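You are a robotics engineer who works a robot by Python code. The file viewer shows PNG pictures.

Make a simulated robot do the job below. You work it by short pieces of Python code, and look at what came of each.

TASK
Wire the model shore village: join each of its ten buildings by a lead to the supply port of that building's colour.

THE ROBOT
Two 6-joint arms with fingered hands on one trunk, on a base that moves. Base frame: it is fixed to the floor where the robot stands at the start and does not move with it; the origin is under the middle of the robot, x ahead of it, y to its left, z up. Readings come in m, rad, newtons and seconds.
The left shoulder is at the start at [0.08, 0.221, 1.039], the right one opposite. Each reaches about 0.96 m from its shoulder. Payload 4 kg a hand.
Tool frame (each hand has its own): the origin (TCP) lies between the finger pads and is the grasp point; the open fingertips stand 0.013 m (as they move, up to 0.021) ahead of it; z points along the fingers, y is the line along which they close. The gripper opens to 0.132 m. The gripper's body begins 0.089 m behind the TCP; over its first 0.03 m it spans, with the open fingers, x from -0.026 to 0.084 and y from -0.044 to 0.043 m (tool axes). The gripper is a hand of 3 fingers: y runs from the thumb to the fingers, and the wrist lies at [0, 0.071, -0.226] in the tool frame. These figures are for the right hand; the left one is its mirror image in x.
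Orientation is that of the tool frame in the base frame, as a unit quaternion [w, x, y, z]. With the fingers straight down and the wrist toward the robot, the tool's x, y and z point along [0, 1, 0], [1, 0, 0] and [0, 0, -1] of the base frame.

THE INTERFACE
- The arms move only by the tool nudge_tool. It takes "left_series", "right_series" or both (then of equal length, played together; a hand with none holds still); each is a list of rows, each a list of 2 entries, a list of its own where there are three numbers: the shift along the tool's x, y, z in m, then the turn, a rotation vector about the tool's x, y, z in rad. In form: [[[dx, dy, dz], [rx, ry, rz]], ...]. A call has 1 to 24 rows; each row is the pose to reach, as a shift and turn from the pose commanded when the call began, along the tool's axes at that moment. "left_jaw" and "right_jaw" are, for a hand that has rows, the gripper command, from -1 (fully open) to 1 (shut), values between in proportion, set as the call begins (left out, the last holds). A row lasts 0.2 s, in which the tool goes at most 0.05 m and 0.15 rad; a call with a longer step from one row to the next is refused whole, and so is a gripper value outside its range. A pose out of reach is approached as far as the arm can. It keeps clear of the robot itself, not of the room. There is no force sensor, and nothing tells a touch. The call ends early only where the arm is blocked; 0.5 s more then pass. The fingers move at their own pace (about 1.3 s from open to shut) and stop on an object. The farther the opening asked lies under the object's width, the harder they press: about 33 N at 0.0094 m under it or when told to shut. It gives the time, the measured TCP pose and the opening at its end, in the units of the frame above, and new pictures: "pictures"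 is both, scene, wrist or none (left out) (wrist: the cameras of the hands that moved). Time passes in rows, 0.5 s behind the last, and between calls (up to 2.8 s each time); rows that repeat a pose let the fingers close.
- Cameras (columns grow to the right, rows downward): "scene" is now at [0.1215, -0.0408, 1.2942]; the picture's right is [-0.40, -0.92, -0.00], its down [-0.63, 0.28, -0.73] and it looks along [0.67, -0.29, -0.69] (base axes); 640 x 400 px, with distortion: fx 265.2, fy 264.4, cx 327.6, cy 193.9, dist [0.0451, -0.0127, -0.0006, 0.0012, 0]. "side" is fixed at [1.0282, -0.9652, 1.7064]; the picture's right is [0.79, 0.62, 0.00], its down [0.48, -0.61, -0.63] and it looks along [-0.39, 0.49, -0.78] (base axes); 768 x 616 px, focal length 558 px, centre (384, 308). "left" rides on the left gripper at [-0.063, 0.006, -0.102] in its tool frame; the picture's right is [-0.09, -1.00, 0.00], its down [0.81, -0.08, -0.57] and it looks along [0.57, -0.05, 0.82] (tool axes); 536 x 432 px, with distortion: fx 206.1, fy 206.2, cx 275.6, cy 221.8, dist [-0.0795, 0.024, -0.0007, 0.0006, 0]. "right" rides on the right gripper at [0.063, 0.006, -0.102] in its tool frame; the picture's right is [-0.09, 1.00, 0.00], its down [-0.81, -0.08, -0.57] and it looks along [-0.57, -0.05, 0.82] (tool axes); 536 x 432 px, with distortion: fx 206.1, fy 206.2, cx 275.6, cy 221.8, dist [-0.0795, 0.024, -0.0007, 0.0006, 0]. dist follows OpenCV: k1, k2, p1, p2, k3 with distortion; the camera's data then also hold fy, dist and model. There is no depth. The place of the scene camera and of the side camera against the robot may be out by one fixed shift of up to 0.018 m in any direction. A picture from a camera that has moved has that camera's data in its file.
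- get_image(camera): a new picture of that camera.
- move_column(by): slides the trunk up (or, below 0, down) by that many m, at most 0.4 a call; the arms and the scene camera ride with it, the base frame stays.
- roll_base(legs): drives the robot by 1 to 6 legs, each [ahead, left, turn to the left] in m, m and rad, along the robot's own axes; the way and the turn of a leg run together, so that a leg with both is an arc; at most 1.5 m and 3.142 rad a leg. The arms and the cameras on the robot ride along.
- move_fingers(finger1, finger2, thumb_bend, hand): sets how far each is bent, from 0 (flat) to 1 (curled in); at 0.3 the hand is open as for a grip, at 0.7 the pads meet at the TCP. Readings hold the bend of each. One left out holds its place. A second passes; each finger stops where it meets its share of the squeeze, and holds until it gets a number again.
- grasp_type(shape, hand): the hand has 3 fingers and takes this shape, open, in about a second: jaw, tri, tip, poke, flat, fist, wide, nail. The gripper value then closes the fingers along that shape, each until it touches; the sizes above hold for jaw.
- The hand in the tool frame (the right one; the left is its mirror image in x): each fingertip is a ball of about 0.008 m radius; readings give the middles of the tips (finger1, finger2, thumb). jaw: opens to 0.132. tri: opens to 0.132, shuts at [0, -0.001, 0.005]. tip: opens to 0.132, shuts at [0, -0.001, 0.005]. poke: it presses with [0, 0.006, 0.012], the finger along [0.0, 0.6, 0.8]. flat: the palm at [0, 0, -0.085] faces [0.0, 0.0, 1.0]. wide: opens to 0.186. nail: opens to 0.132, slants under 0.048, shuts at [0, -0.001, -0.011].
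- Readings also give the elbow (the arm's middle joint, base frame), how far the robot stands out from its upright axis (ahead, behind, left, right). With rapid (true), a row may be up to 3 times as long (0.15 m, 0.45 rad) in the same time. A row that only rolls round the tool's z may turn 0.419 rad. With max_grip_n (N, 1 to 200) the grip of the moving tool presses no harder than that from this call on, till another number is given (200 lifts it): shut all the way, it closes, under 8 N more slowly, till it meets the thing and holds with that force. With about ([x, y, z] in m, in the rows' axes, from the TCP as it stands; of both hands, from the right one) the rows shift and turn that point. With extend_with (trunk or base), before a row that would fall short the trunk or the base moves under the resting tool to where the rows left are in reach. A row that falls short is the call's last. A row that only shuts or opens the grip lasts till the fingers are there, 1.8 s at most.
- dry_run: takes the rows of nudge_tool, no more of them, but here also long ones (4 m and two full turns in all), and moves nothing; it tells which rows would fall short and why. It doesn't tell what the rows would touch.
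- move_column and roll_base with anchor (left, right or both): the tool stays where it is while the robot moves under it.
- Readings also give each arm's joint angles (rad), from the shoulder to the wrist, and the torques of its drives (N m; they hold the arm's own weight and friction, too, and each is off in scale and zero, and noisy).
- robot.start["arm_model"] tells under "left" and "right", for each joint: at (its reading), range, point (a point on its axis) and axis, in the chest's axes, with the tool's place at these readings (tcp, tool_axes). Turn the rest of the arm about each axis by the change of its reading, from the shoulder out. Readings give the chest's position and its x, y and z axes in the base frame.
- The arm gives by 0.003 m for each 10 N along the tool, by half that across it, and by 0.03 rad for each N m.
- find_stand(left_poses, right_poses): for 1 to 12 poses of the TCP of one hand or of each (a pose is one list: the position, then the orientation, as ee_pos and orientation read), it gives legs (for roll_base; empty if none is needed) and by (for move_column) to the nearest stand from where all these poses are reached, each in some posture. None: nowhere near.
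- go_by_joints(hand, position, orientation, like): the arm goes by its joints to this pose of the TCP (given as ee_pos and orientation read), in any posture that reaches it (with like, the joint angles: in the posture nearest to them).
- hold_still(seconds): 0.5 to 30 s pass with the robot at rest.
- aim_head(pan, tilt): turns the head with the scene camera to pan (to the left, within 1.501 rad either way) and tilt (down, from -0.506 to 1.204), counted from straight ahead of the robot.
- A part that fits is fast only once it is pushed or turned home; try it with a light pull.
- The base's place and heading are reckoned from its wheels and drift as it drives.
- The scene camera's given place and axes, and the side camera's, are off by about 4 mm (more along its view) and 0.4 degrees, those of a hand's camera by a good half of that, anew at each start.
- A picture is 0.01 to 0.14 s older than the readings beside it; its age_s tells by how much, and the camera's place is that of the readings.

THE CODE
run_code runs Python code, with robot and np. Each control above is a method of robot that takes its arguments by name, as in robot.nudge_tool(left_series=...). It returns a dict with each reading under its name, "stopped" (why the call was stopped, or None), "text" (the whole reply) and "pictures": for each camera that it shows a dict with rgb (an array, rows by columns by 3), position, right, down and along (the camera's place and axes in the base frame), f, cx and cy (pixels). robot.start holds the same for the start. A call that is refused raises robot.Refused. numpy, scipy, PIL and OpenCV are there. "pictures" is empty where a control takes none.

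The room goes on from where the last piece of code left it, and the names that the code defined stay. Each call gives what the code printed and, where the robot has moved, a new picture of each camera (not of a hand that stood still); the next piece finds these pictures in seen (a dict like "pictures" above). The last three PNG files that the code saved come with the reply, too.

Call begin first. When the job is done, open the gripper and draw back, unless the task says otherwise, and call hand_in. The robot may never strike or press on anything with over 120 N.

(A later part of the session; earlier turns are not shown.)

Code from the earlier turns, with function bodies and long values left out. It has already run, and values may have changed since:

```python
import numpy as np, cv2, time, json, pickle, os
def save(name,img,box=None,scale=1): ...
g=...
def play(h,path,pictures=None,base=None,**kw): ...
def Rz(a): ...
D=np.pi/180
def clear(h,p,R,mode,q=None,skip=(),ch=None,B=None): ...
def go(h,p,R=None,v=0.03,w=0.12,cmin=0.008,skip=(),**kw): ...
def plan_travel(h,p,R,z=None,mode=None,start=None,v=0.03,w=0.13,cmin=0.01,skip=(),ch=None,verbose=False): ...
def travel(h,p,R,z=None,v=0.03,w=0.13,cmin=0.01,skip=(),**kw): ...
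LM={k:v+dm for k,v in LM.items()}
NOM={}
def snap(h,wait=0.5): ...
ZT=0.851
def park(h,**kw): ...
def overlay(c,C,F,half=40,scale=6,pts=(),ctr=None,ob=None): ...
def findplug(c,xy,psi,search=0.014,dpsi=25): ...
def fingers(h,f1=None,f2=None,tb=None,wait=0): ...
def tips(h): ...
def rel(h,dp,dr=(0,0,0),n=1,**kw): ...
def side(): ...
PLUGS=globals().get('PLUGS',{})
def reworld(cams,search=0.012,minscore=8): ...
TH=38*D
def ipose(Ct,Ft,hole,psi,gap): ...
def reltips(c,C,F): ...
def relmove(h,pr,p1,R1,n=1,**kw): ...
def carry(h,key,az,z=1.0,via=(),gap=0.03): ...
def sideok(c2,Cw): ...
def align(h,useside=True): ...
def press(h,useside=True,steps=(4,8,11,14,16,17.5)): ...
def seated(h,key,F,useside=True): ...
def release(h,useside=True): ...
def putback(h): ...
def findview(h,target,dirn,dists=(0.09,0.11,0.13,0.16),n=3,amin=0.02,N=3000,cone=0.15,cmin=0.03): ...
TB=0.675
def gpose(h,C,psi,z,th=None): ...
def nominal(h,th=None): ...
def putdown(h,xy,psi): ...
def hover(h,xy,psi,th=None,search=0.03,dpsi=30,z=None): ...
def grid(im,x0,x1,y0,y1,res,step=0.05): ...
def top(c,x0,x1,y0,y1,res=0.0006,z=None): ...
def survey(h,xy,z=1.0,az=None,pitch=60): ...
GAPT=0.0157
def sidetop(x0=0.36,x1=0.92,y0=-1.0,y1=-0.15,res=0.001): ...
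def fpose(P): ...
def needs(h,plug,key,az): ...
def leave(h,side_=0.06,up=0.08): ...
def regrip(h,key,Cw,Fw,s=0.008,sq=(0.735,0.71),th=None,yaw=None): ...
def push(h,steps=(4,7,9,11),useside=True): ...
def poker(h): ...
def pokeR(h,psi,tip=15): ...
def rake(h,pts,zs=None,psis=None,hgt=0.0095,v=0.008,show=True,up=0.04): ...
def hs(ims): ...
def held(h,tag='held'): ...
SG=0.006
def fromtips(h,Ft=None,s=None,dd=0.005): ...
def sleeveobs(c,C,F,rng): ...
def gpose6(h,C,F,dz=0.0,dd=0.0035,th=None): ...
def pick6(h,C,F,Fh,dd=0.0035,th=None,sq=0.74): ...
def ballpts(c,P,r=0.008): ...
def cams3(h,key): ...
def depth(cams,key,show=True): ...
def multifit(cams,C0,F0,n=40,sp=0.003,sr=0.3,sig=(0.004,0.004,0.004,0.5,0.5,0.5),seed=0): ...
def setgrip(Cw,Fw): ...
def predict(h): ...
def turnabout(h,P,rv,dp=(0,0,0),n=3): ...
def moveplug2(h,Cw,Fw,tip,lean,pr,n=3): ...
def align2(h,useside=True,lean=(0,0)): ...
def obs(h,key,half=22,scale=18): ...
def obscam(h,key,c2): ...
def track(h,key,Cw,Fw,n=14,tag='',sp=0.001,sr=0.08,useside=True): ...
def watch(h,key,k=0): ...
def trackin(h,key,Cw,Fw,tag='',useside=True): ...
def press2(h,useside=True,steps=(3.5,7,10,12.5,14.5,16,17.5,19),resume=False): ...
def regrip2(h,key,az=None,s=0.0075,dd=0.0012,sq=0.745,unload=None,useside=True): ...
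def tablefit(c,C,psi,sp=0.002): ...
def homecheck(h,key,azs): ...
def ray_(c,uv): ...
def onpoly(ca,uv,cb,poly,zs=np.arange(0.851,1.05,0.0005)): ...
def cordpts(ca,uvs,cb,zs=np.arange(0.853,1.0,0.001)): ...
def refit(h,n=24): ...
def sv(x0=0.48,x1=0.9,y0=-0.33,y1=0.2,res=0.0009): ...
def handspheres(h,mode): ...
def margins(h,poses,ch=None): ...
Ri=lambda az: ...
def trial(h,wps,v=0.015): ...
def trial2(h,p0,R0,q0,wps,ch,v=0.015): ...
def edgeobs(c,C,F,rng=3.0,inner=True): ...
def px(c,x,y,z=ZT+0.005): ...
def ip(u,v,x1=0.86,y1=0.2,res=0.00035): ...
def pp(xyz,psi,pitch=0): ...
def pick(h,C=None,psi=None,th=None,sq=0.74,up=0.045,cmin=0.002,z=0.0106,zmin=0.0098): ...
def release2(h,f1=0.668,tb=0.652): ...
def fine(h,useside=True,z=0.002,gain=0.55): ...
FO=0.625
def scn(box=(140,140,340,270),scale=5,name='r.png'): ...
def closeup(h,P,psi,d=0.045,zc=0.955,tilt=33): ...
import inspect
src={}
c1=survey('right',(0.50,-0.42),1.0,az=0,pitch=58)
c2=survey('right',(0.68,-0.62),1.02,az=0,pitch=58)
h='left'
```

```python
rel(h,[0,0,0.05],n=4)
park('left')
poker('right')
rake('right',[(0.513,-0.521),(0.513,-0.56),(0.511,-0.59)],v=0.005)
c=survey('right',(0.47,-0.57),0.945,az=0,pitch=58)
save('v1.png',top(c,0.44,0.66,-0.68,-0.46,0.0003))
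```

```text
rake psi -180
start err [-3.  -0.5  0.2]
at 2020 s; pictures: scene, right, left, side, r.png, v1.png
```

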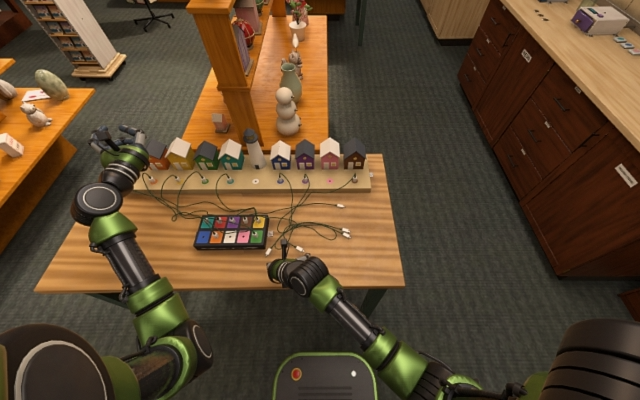

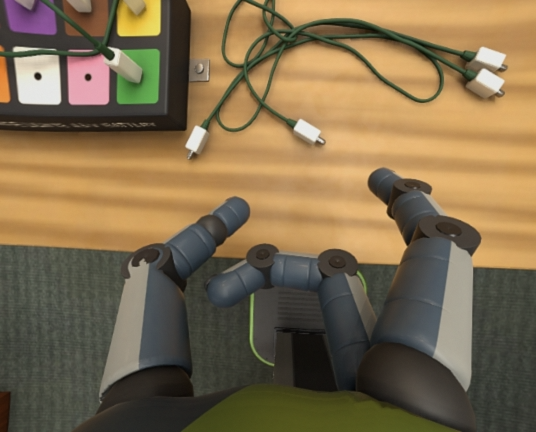

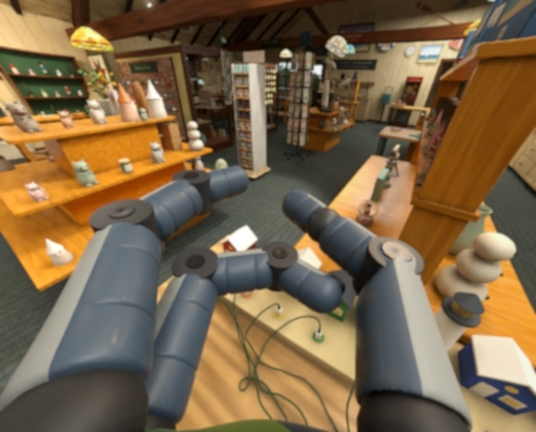

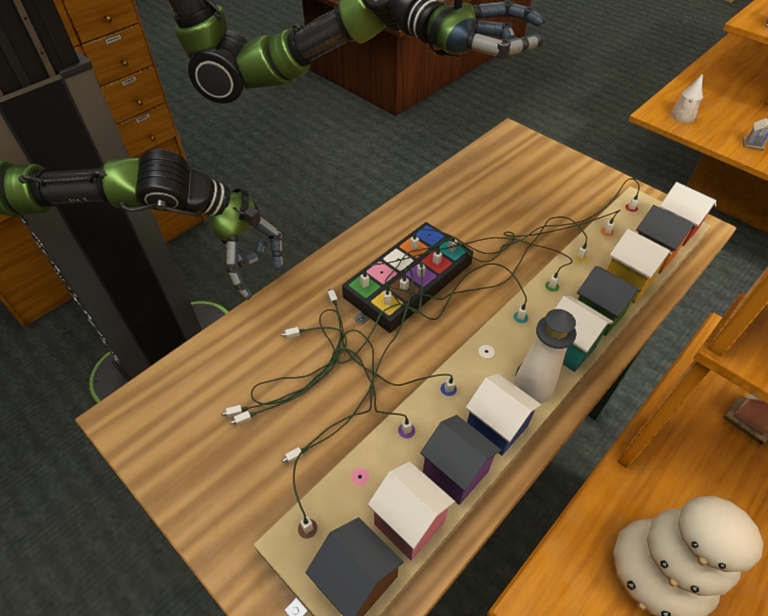

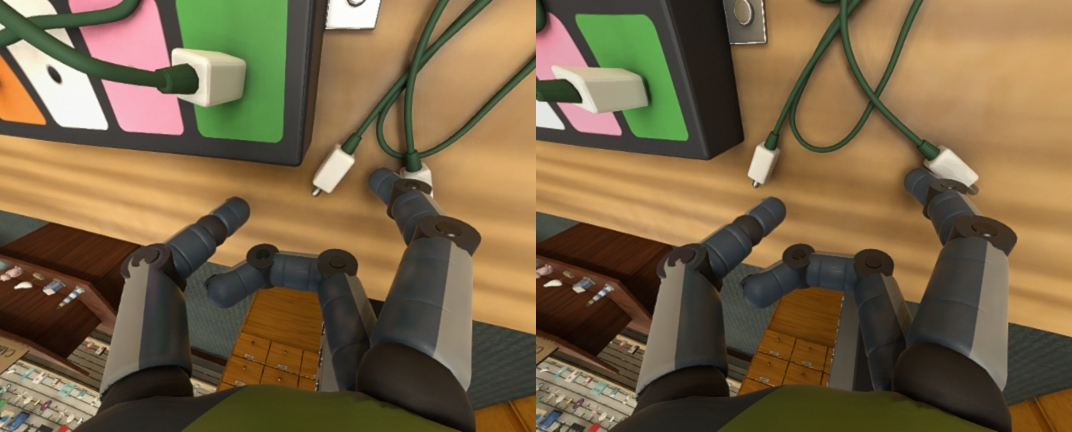

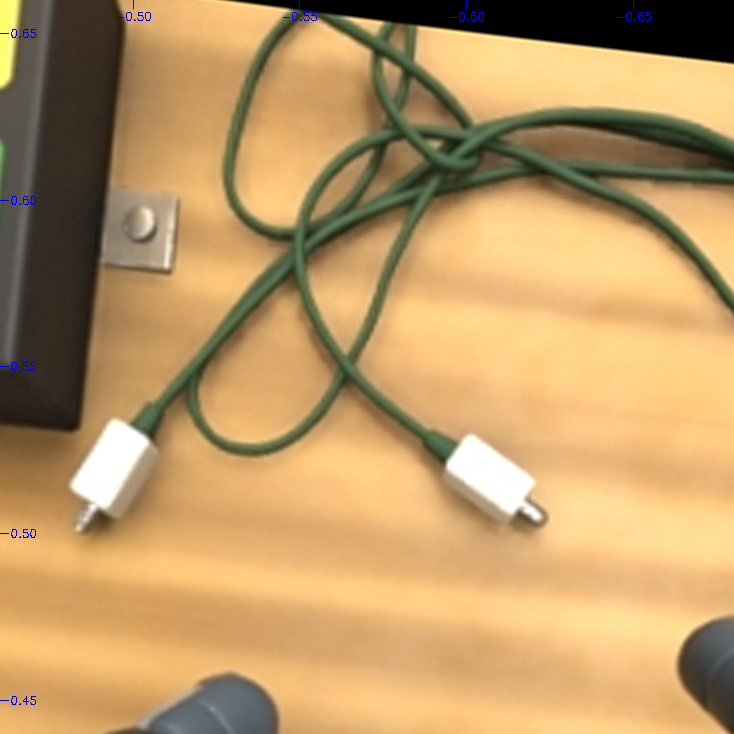

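```python
PLUGS['Aa']=findplug(c,(0.516,-0.607),-128*D,0.008,15)[:2]; print(PLUGS['Aa'][0],PLUGS['Aa'][1]/D)
h='left'
for dpsi in (0,-10,-15):
  for z in (0.0106,0.055):
    p,R=gpose(h,PLUGS['Aa'][0],PLUGS['Aa'][1]+dpsi*D,z); print(dpsi,z,clear(h,p,R,'pinch',skip=('table',)),p+R@NOM[h][0],margins(h,[(p,R)]))
```

```text
[ 0.5167 -0.6066  0.857 ] -125.35723945372891
0 0.0106 (0.0038676290571681878, 'supply', 23) [ 0.549  -0.497   0.9126] [-0.01]
0 0.055 (0.021360810979922505, 'Sgreen', 23) [ 0.549 -0.497  0.957] [-0.12]
-10 0.0106 (0.006269703136050818, 'supply', 23) [ 0.5675 -0.5043  0.9126] [0.16]
-10 0.055 (0.02501513885869034, 'Sgreen', 23) [ 0.5675 -0.5043  0.957 ] [0.05]
-15 0.0106 (0.008497424749240576, 'supply', 23) [ 0.5762 -0.5091  0.9126] [0.24]
-15 0.055 (0.028583145371607027, 'Sgreen', 23) [ 0.5762 -0.5091  0.957 ] [0.13]
at 2020 s; pictures: none, as the robot has not moved
```

```python
C,psi=PLUGS['Aa']; a=np.array([np.cos(psi),np.sin(psi)]); l=np.array([-a[1],a[0]])
P0=C[:2]+0.013*a+0.022*l; P1=C[:2]+0.013*a+0.005*l
rake('right',[tuple(P0),tuple(P1)],v=0.003)
c=survey('right',(0.47,-0.57),0.945,az=0,pitch=58)
save('v1.png',top(c,0.44,0.66,-0.68,-0.46,0.0003))
PLUGS['Aa']=findplug(c,C[:2],-140*D,0.012,25)[:2]; print(PLUGS['Aa'][0],PLUGS['Aa'][1]/D)
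for z in (0.0106,0.055):
    p,R=gpose(h,PLUGS['Aa'][0],PLUGS['Aa'][1],z); print(z,clear(h,p,R,'pinch',skip=('table',)),p+R@NOM[h][0],margins(h,[(p,R)]))
```

```text
rake psi 160
start err [ 2.1 -0.4  1.8]
[ 0.5109 -0.6013  0.857 ] -130.49680952118996
0.0106 (0.0031601053484186584, 'supply', 23) [ 0.5528 -0.4951  0.9126] [0.09]
0.055 (0.019375424091062514, 'Sgreen', 23) [ 0.5528 -0.4951  0.957 ] [-0.02]
at 2031 s; pictures: scene, side, r.png, v1.png
```

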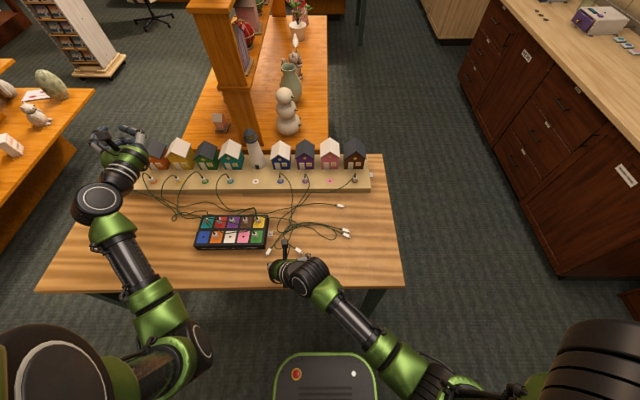

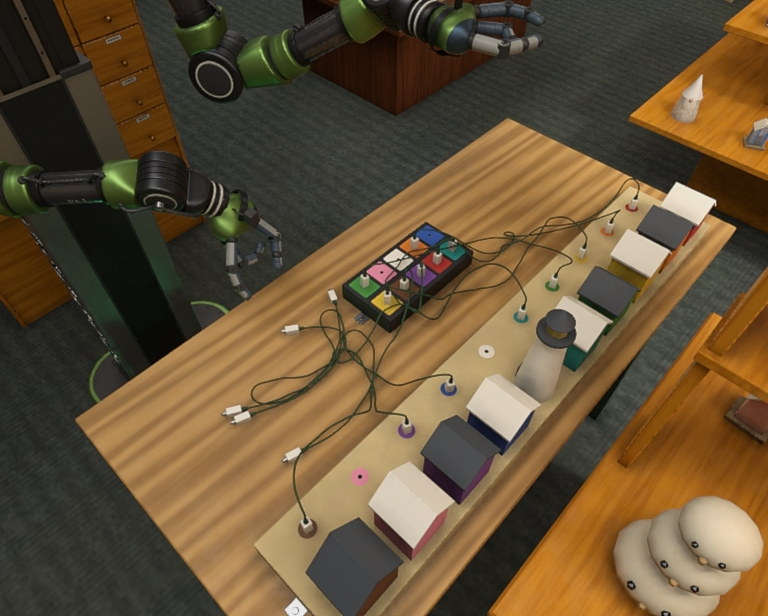

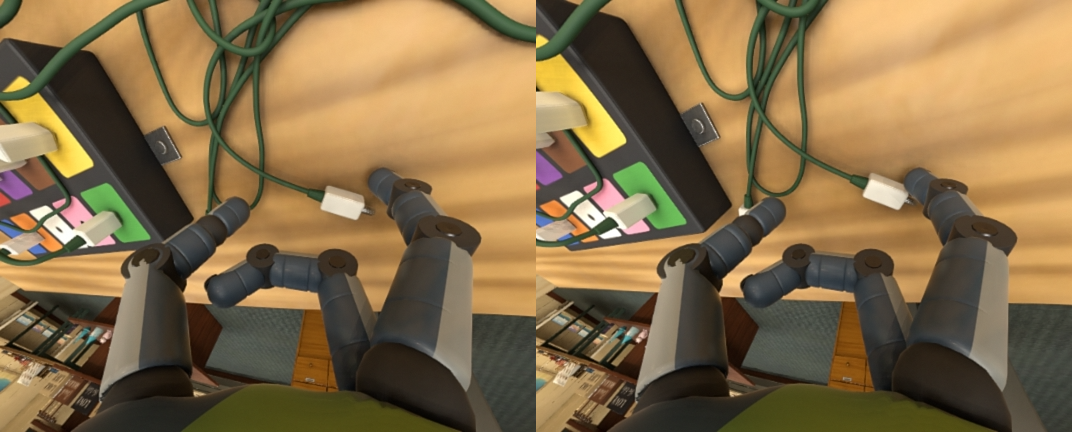

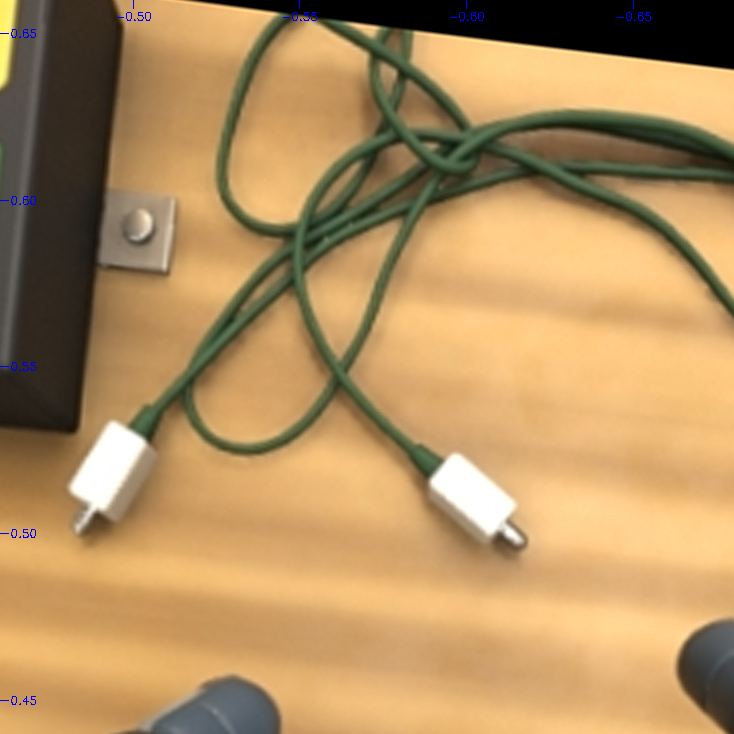

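```python
s='''
def pickoff(h,C,psi,off=0,th=None,sq=0.74,up=0.045,cmin=0.002,z=0.0106,zmin=0.0098,hov=0.045):
    th=th or TH; sb=1 if h=='right' else -1; off=off*D
    fingers(h,FO,None,TB)
    if hov:
        travel(h,*gpose(h,C,psi+off,hov,th)); c=snap(h); C,psi,F,info=findplug(c,C,psi,0.006,8); print('plug',C,psi/D,info['score'])
    go(h,*gpose(h,C,psi+off,0.027,th),v=0.015,cmin=cmin); c=snap(h); b0=g.r[h+'_bend']
    C1,psi1,F,info=findplug(c,C,psi,0.004,6); psi=psi+0.5*((psi1-psi+np.pi)%(2*np.pi)-np.pi); C=0.3*C+0.7*C1; ims=[overlay(c,C1,F,40,5)]
    p,R=gpose(h,C,psi+off,z,th); cl=clear(h,p,R,'pinch',skip=('table',))
    if cl[0]<cmin: raise RuntimeError('grasp too close: %s'%(cl,))
    if margins(h,[(p,R)])[0]<0.03: raise RuntimeError('out of reach')
    relmove(h,c['pose'],p,R,n=3)
    for it in range(4):
        c=snap(h); C1,F1,sc=tablefit(c,C,psi,0.002 if h=='right' else 0.0007); F2=Rz(off)@F1; C2=C1-SG*F1[:,0]+SG*F2[:,0]
        t=reltips(c,C2,F2); hz=(c['pose'][1]@c['tips'][2]+c['pose'][0])[2]-ZT; b=g.r[h+'_bend']
        ea=t[1,0]+SG; eb=t[1,1]-sb*(GAPT+0.004*abs(off)); ez=min(-t[1,2]-0.0044,hz-zmin); touch=abs(b[2]-TB)>0.0165 or abs(b[0]-b0[0])>0.012
        print('tips',(t*1000).round(1).tolist(),'sc %.0f'%sc,'hz %.1f'%(hz*1000),'err',round(ea*1000,1),round(eb*1000,1),round(ez*1000,1),b)
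        if touch:
            if it==3: raise RuntimeError('thumb keeps touching')
            rel(h,[0,0,0.008],n=2); fingers(h,FO,None,TB-0.03); fingers(h,FO,None,TB); rel(h,[0,0,-0.0068],n=3); zmin=hz+0.0005; continue
        if abs(ea)<0.002 and abs(eb)<0.0015 and ez<0.0007: break
        if it<3: rel(h,-0.7*ea*F2[:,0]*[1,1,0]-0.7*eb*F2[:,1]*[1,1,0]-np.array([0,0,max(0,min(ez,0.001))]),n=2)
    ims.append(overlay(c,C1,F1,40,5))
    if ez>0.0025: save('p.png',hs(ims)); raise RuntimeError('tips stay too high')
    fingers(h,sq,None,None,wait=0.5); print('bend',g.r[h+'_bend']); rel(h,[0,0,up],n=5); g.h=h
    ims.append(cv2.resize(refit(h),(400,400))); tp=tips(h); g.gap=1000*np.linalg.norm(tp[0]-tp[2]); print('gap %.1f'%g.gap); save('p.png',hs(ims))
'''
open('/workdir/lib35.py','w').write(s); exec(s)
fingers('right',FO,None,TB); park('right')
h='left'
for z in (0.0106,0.045):
    p,R=gpose(h,PLUGS['Aa'][0],PLUGS['Aa'][1]-10*D,z); print(z,clear(h,p,R,'pinch',skip=('table',)),p+R@NOM[h][0],margins(h,[(p,R)]))
pickoff(h,*PLUGS['Aa'],off=-10,up=0.04)
```

```text
0.0106 (0.006051306268565853, 'supply', 23) [ 0.5707 -0.504   0.9126] [0.25]
0.045 (0.01917276881655655, 'Sgreen', 23) [ 0.5707 -0.504   0.947 ] [0.16]
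plug [ 0.5129 -0.5999  0.8571] -130.58289247159 119.97411346435547
tips [[-2.4, 19.3, -6.2], [-7.2, -17.2, -5.6]] sc 38 hz 11.9 err -1.2 -0.8 1.2 [0.62, 1.0, 0.67]
tips [[-0.4, 20.3, -4.5], [-5.3, -17.5, -5.0]] sc 36 hz 10.9 err 0.7 -1.1 0.6 [0.62, 1.0, 0.66]
bend [0.72, 1.0, 0.65]
refit [23.2, 23.2, 23.0, 22.9, 22.9] [ 1.7 -0.2  0.1] [-2.8  1.5 -1.1] tips [[-7.9, 12.4, -4.7], [-7.4, -11.7, -5.8]]
gap 24.1
at 2054 s; pictures: scene, right, left, side, p.png
```

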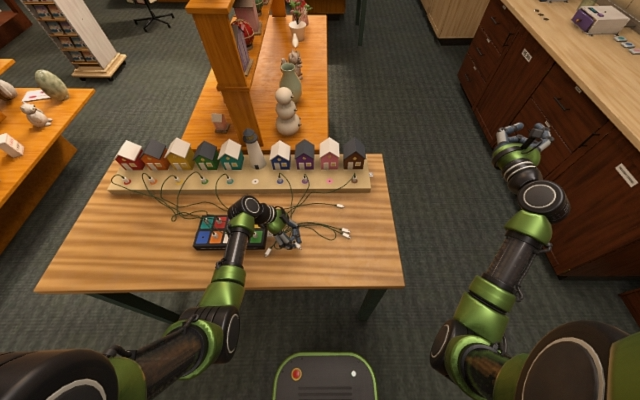

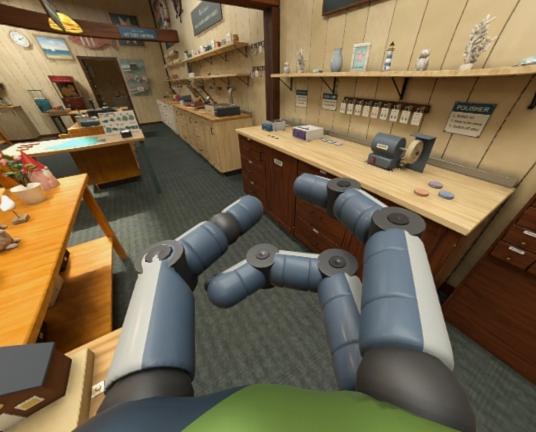

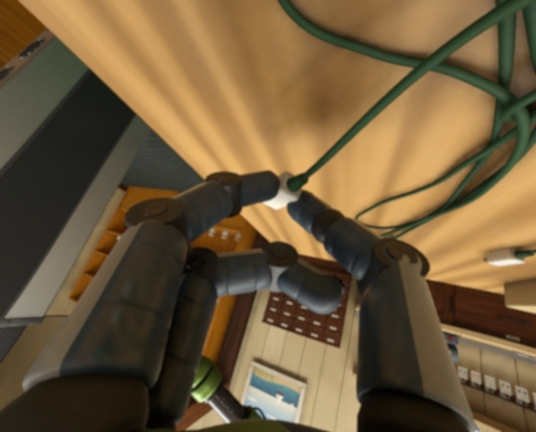

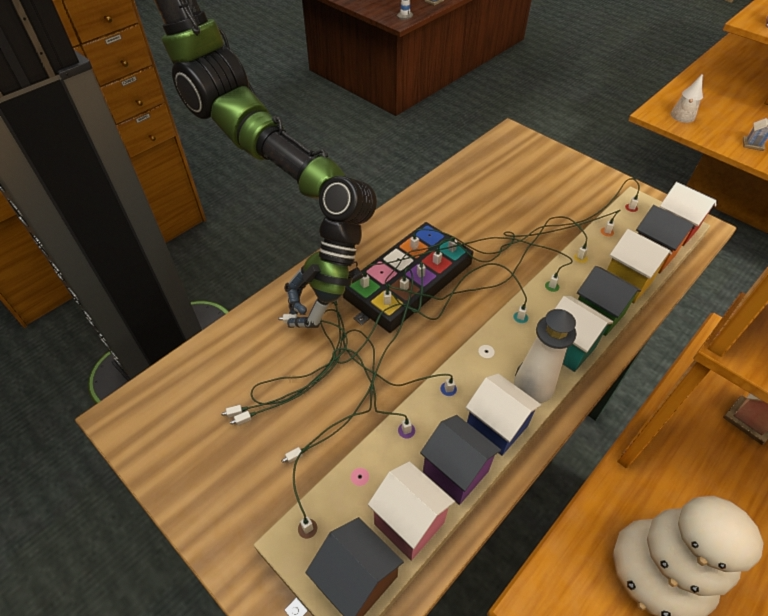

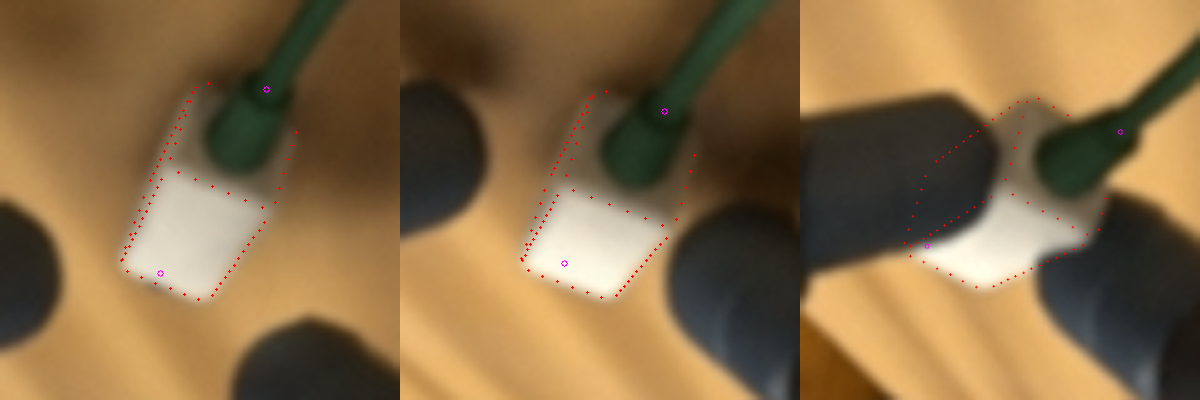

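```python
key='Spink'; g.key=key
homecheck(h,key,(-2,-6,-10,-15,-20))
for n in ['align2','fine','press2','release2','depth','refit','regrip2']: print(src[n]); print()
```

```text
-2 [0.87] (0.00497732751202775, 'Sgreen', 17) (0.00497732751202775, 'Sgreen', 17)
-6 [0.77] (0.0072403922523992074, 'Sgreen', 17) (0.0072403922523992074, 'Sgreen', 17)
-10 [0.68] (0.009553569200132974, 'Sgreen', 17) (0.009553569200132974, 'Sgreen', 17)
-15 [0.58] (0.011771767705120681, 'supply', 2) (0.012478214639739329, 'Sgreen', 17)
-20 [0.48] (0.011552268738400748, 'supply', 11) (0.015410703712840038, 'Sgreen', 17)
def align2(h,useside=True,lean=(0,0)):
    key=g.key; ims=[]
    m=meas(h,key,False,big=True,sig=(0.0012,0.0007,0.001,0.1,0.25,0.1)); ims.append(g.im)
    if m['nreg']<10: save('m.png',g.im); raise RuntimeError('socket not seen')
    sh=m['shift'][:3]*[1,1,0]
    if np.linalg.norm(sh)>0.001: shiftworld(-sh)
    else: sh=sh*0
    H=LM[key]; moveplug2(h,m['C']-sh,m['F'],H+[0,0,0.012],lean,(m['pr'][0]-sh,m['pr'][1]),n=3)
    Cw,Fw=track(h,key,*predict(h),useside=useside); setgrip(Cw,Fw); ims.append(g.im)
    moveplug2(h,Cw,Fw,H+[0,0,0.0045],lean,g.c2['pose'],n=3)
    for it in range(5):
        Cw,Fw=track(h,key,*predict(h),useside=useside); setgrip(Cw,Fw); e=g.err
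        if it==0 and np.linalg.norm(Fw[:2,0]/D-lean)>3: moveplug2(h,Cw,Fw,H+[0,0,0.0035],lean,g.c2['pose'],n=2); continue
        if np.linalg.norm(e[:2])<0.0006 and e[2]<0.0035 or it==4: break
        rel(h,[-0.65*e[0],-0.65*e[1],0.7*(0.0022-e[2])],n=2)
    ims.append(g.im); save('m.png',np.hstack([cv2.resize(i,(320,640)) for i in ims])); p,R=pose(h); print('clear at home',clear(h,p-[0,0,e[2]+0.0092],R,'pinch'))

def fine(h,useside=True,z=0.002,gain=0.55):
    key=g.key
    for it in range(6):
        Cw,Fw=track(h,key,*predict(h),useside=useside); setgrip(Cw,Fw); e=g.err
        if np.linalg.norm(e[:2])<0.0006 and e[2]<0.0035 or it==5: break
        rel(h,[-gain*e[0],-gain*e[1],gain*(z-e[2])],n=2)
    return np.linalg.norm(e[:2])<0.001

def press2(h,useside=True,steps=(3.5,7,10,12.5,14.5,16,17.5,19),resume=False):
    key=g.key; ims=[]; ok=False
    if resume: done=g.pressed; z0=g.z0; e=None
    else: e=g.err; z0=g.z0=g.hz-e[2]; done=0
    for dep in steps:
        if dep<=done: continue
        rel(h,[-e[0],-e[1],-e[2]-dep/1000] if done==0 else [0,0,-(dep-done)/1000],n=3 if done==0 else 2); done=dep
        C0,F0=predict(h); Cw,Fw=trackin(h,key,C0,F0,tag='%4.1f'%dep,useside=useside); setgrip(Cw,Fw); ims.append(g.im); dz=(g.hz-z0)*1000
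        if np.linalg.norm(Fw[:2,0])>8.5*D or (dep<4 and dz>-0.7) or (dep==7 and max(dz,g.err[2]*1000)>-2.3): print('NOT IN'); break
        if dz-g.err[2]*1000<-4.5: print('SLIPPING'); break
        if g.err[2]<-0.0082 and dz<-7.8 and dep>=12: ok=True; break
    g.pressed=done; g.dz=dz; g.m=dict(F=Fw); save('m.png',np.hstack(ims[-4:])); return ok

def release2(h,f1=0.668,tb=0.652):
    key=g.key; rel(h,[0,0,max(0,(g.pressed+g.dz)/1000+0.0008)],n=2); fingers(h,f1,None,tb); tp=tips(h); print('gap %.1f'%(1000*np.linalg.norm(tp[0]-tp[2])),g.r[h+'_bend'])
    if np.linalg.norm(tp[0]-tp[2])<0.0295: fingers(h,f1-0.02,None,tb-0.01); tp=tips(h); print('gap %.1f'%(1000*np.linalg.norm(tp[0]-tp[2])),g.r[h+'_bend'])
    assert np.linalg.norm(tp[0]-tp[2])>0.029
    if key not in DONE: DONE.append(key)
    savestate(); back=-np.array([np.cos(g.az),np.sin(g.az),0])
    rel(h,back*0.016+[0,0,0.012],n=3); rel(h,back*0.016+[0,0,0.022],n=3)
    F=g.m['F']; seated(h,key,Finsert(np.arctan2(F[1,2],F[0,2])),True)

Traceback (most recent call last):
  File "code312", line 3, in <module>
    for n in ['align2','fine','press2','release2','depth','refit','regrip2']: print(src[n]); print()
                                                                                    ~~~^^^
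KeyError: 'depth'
at 2054 s; pictures: none, as the robot has not moved
```

```python
az=g.az=-14*D
p,R=ipose(g.Ct,g.Ft,np.array([0.52,-0.52,0.891]),az,0.03)
path,k=plan_travel(h,p,R,z=0,v=0.02); print(k)
if path is None: path,k=plan_travel(h,p,R,z=0.93,v=0.02); print(k)
if path:
    play(h,path); im=refit(h); tp=tips(h); print(1000*np.linalg.norm(tp[0]-tp[2])); save('p.png',im)
```

```text
{'m': 0.244, 'c': (0.0265, 'Sgreen', 23), 'a': 0.328, 'q': array([ 0.3023, -0.3083,  0.    ,  1.6351,  1.4907, -1.1336,  0.6183])}
refit [18.1, 18.1, 18.1, 18.1, 18.1] [ 3.3 -0.8  1.1] [-0.6  3.5  0. ] tips [[-8.9, 12.9, -6.5], [-8.9, -11.2, -6.7]]
24.068859549218367
at 2058 s; pictures: scene, left, side, p.png
```

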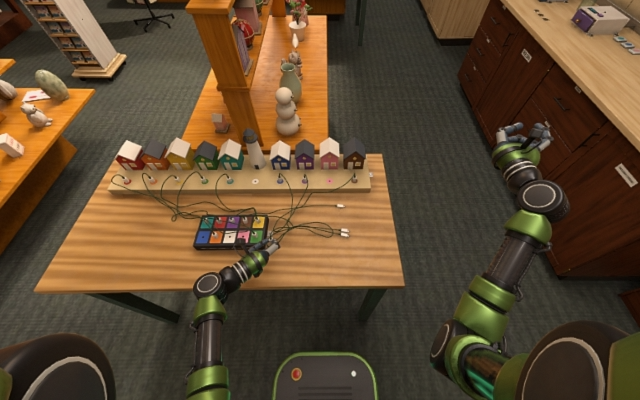

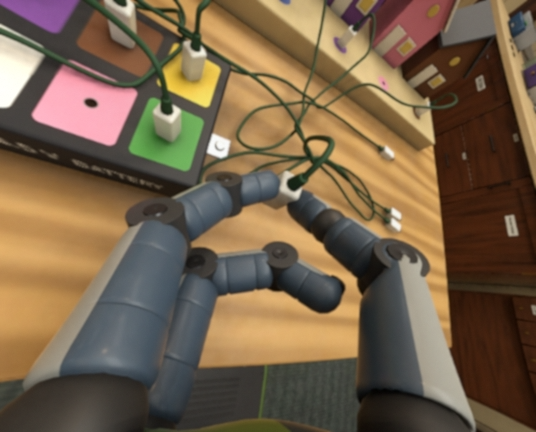

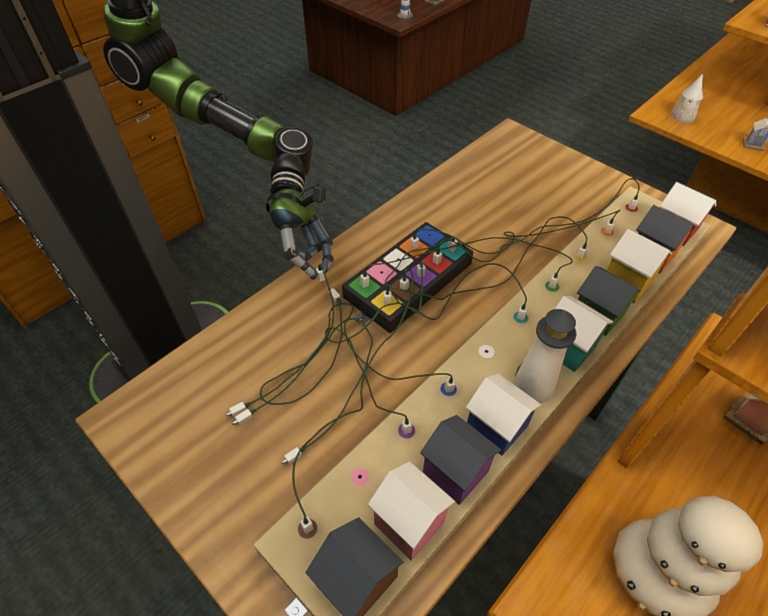

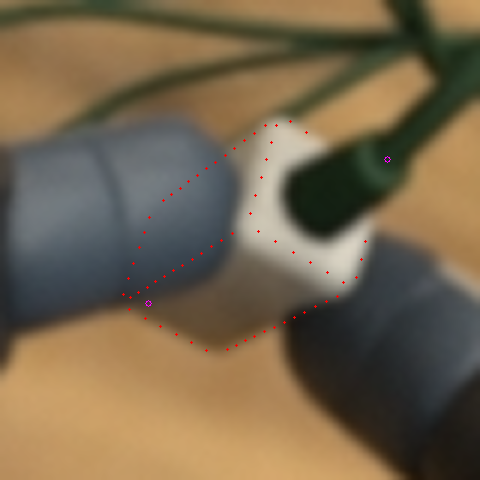

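```python
wps=[ipose(g.Ct,g.Ft,np.array([0.545,-0.49,0.891]),az,0.062),ipose(g.Ct,g.Ft,LM[key]+[-0.005,0,0],az,0.062),ipose(g.Ct,g.Ft,LM[key],az,0.03)]
path,k=trial(h,wps,v=0.012); print(k)
assert k['m']>0.05 and k['c'][0]>0.004
play(h,path); im=refit(h); tp=tips(h); print(1000*np.linalg.norm(tp[0]-tp[2])); save('p.png',im)
save('v1.png',side()['rgb'],box=(200,200,480,460),scale=3)
```

```text
{'m': 0.593, 'c': (0.0285, 'Sgreen', 14), 'a': 0.328, 'q': array([ 0.6046, -0.0911,  0.    ,  1.4146,  1.4768, -1.3964,  0.5726])}
refit [17.0, 16.9, 16.8, 16.8, 16.8] [2.7 0.3 0.3] [-3.8  6.6  4. ] tips [[-7.2, 13.2, -5.3], [-8.8, -11.9, -7.1]]
25.19206224190469
at 2063 s; pictures: scene, left, side, p.png, v1.png
```

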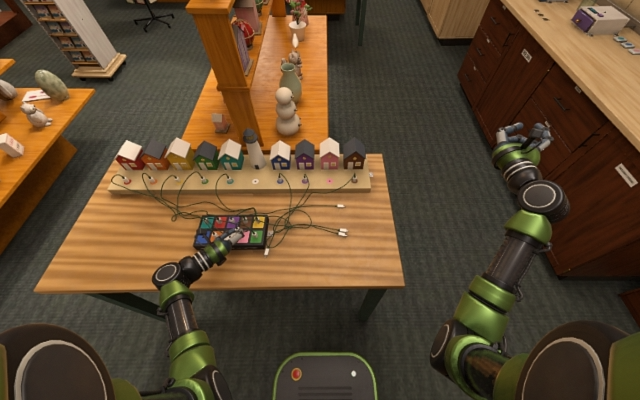

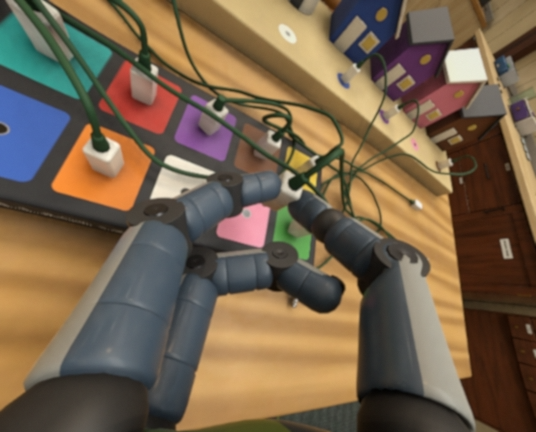

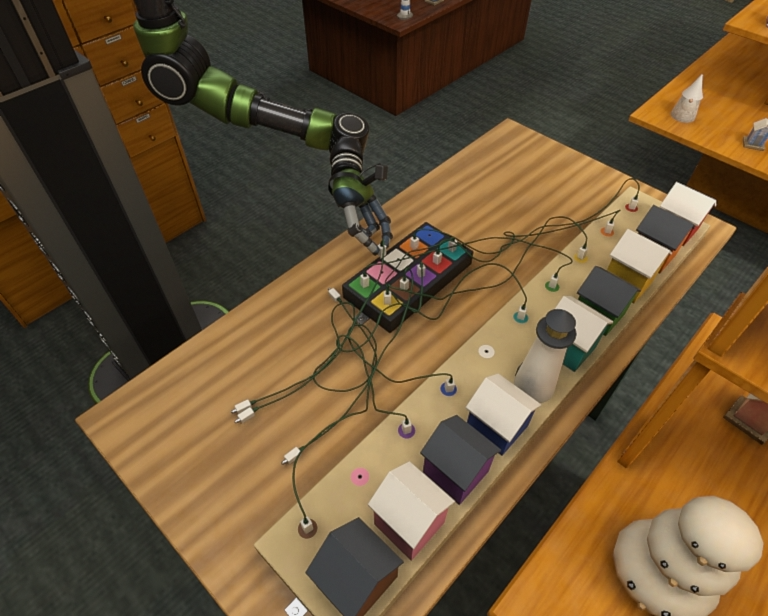

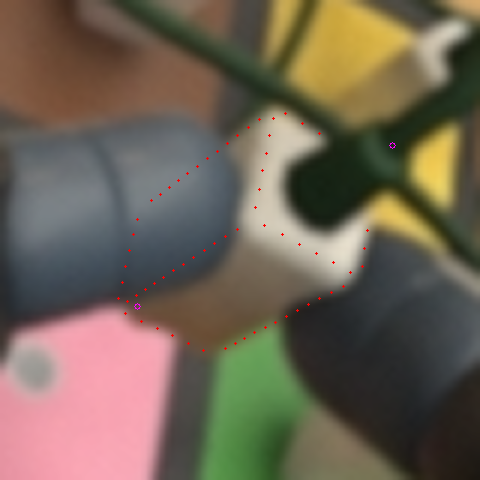

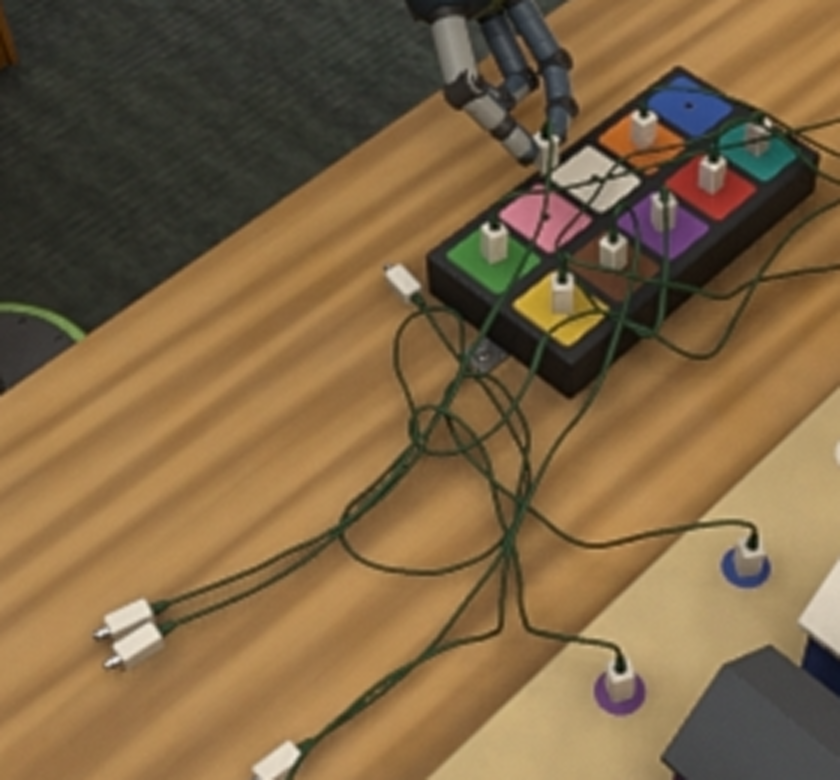

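```python
for i in range(3):
    snap(h); tp=tips(h); print(1000*np.linalg.norm(tp[0]-tp[2]),g.r[h+'_bend'])
align2(h)
```

```text
25.19206224190469 [0.72, 1.0, 0.65]
25.19206224190469 [0.72, 1.0, 0.65]
25.19206224190469 [0.72, 1.0, 0.65]
 reg 129 [ 0.  -0.2  0.4] own [-1.7  2.6 32.3] [-3.1  2.3] rms 0.93 d [0.1 0.  0. ] [-0.  0.  0.] tq [9.5 8.4]
 sc 29 [23, 25] n13 tip [-0.8 -4.6 15.4] lean [ 1.  -8.2] tips [[-6.1, 13.0, -1.9], [-4.4, -11.7, -6.4]] hz 42.1 gap 25.2 tq [9.6 8.1]
 sc 29 [23, 29] n12 tip [-0.5  1.3  3.9] lean [-0.7  1.2] tips [[-6.2, 13.0, -2.7], [-5.1, -12.0, -6.1]] hz 31.6 gap 25.2 tq [9.1 7.6]
 sc 29 [21, 25] n5 tip [0.1 2.9 2.5] lean [-0.  4.] tips [[-5.7, 11.9, -3.5], [-5.8, -13.3, -4.6]] hz 30.2 gap 25.2 tq [9.3 8.4]
 sc 33 [20, 27] n12 tip [-1.1 -0.2  2.5] lean [-1.8  2.9] tips [[-5.6, 12.5, -2.7], [-5.0, -12.5, -5.4]] hz 29.9 gap 25.2 tq [9.4 8.4]
 sc 32 [20, 29] n12 tip [ 0.2 -2.   1.9] lean [-0.9  0.7] tips [[-6.0, 12.8, -2.7], [-4.6, -12.2, -5.6]] hz 29.3 gap 25.2 tq [9.6 8.7]
 sc 31 [21, 27] n12 tip [0.5 1.2 2.3] lean [-0.3  2.5] tips [[-5.7, 12.3, -3.0], [-5.1, -12.8, -5.1]] hz 29.7 gap 25.2 tq [9.6 8.2]
clear at home (0.009884370546458555, 'Sgreen', 17)
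at 2073 s; pictures: scene, left, side, m.png
```

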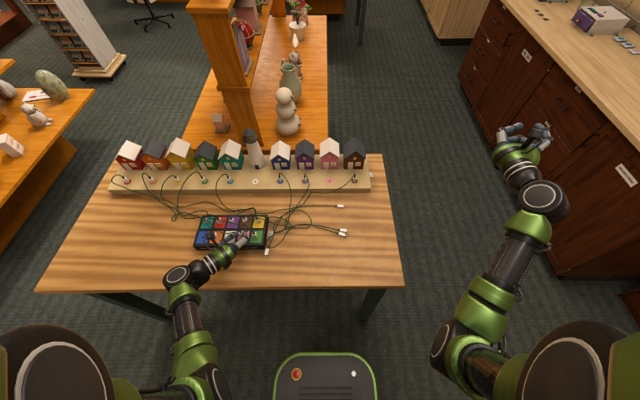

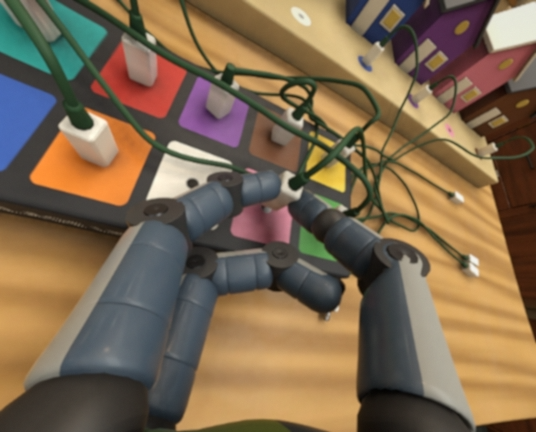

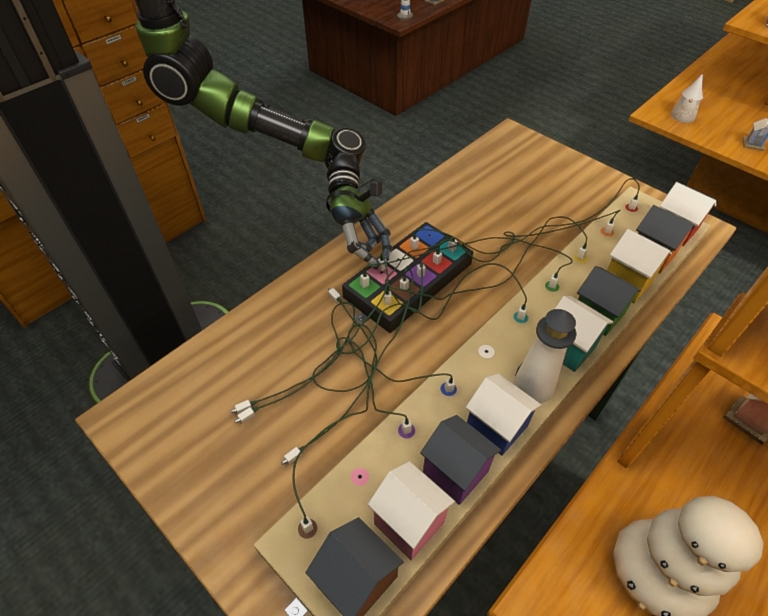

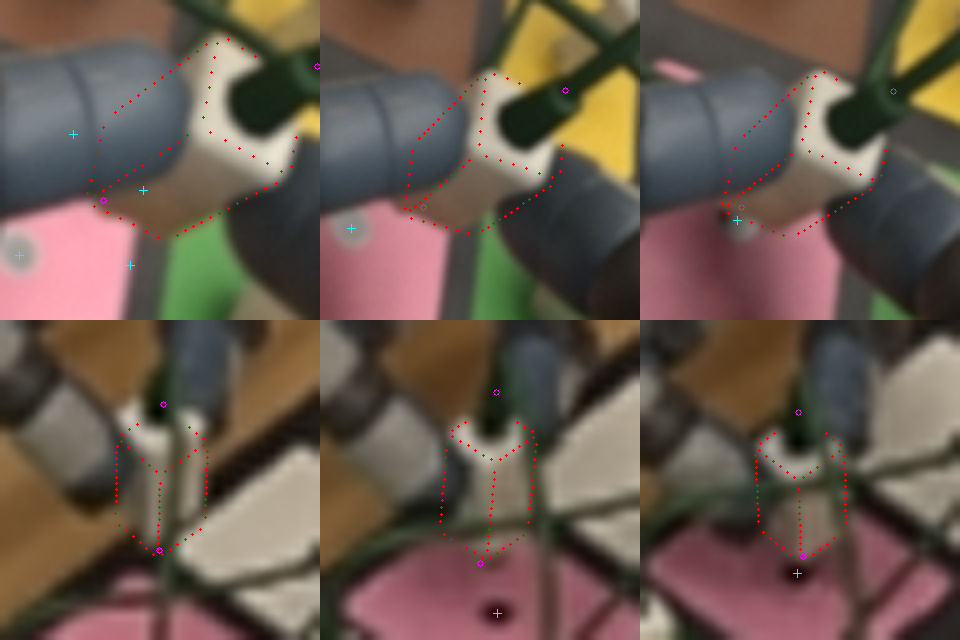

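```python
rel(h,[0,0,0.008],n=2)
fingers(h,0.775,None,0.67,wait=0.6); im=refit(h); tp=tips(h); print(1000*np.linalg.norm(tp[0]-tp[2]))
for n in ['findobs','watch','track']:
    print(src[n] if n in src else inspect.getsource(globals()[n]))
```

```text
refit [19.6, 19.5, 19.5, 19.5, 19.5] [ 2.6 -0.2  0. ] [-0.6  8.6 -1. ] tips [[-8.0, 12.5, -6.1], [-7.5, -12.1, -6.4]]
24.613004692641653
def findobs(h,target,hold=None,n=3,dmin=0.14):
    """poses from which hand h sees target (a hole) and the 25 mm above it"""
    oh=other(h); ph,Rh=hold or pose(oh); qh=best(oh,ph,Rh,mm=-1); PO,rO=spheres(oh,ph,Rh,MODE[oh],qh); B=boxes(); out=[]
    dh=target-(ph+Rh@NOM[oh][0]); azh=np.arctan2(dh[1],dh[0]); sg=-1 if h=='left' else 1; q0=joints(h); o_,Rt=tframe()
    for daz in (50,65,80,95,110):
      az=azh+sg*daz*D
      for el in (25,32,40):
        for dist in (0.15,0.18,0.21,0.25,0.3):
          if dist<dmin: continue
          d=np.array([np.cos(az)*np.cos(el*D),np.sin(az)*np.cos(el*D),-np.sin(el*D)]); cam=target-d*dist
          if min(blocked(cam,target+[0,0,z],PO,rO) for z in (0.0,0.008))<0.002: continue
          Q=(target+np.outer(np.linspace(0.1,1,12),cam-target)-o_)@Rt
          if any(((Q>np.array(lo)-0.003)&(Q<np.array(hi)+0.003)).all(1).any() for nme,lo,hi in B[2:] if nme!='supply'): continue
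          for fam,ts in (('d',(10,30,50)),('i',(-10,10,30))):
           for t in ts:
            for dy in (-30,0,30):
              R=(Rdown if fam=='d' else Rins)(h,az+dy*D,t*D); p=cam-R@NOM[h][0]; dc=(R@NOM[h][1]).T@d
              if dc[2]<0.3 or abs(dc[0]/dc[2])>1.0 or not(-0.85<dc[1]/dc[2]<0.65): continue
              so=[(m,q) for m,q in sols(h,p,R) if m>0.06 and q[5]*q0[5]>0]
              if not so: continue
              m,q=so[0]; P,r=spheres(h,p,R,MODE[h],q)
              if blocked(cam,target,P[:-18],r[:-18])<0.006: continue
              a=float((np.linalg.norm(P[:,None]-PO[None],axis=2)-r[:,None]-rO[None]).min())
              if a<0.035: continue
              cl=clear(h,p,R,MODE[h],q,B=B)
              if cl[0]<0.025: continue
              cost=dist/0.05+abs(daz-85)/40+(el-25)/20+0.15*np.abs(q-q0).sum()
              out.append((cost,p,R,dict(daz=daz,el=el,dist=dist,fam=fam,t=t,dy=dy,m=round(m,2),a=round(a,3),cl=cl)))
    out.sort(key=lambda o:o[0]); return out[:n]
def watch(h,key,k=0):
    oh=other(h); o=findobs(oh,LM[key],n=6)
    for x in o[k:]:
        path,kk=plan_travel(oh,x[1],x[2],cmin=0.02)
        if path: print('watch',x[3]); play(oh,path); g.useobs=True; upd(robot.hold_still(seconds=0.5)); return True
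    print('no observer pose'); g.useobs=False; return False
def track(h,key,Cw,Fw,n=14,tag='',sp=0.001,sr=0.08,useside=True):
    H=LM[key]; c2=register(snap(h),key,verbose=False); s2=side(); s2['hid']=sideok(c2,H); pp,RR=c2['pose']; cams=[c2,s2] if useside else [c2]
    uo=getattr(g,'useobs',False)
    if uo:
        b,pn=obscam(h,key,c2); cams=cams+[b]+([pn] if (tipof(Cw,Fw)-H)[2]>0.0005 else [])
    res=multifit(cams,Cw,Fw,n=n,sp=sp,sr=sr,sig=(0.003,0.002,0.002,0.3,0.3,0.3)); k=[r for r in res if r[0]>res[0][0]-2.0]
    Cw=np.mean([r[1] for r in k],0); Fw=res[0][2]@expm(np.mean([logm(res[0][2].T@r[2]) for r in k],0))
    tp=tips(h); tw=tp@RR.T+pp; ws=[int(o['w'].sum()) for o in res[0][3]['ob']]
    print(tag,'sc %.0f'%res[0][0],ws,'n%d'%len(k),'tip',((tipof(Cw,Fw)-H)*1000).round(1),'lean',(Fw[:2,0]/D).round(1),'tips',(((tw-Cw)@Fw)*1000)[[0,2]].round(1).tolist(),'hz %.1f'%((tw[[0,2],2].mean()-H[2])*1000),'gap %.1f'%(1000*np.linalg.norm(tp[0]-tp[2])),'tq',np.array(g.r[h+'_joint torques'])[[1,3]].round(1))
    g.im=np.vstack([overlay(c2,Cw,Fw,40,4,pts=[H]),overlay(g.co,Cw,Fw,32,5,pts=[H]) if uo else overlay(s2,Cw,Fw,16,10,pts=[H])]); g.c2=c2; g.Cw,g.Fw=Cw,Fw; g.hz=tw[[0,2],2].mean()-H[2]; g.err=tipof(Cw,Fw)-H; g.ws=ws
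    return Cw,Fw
at 2076 s; pictures: scene, left, side
```

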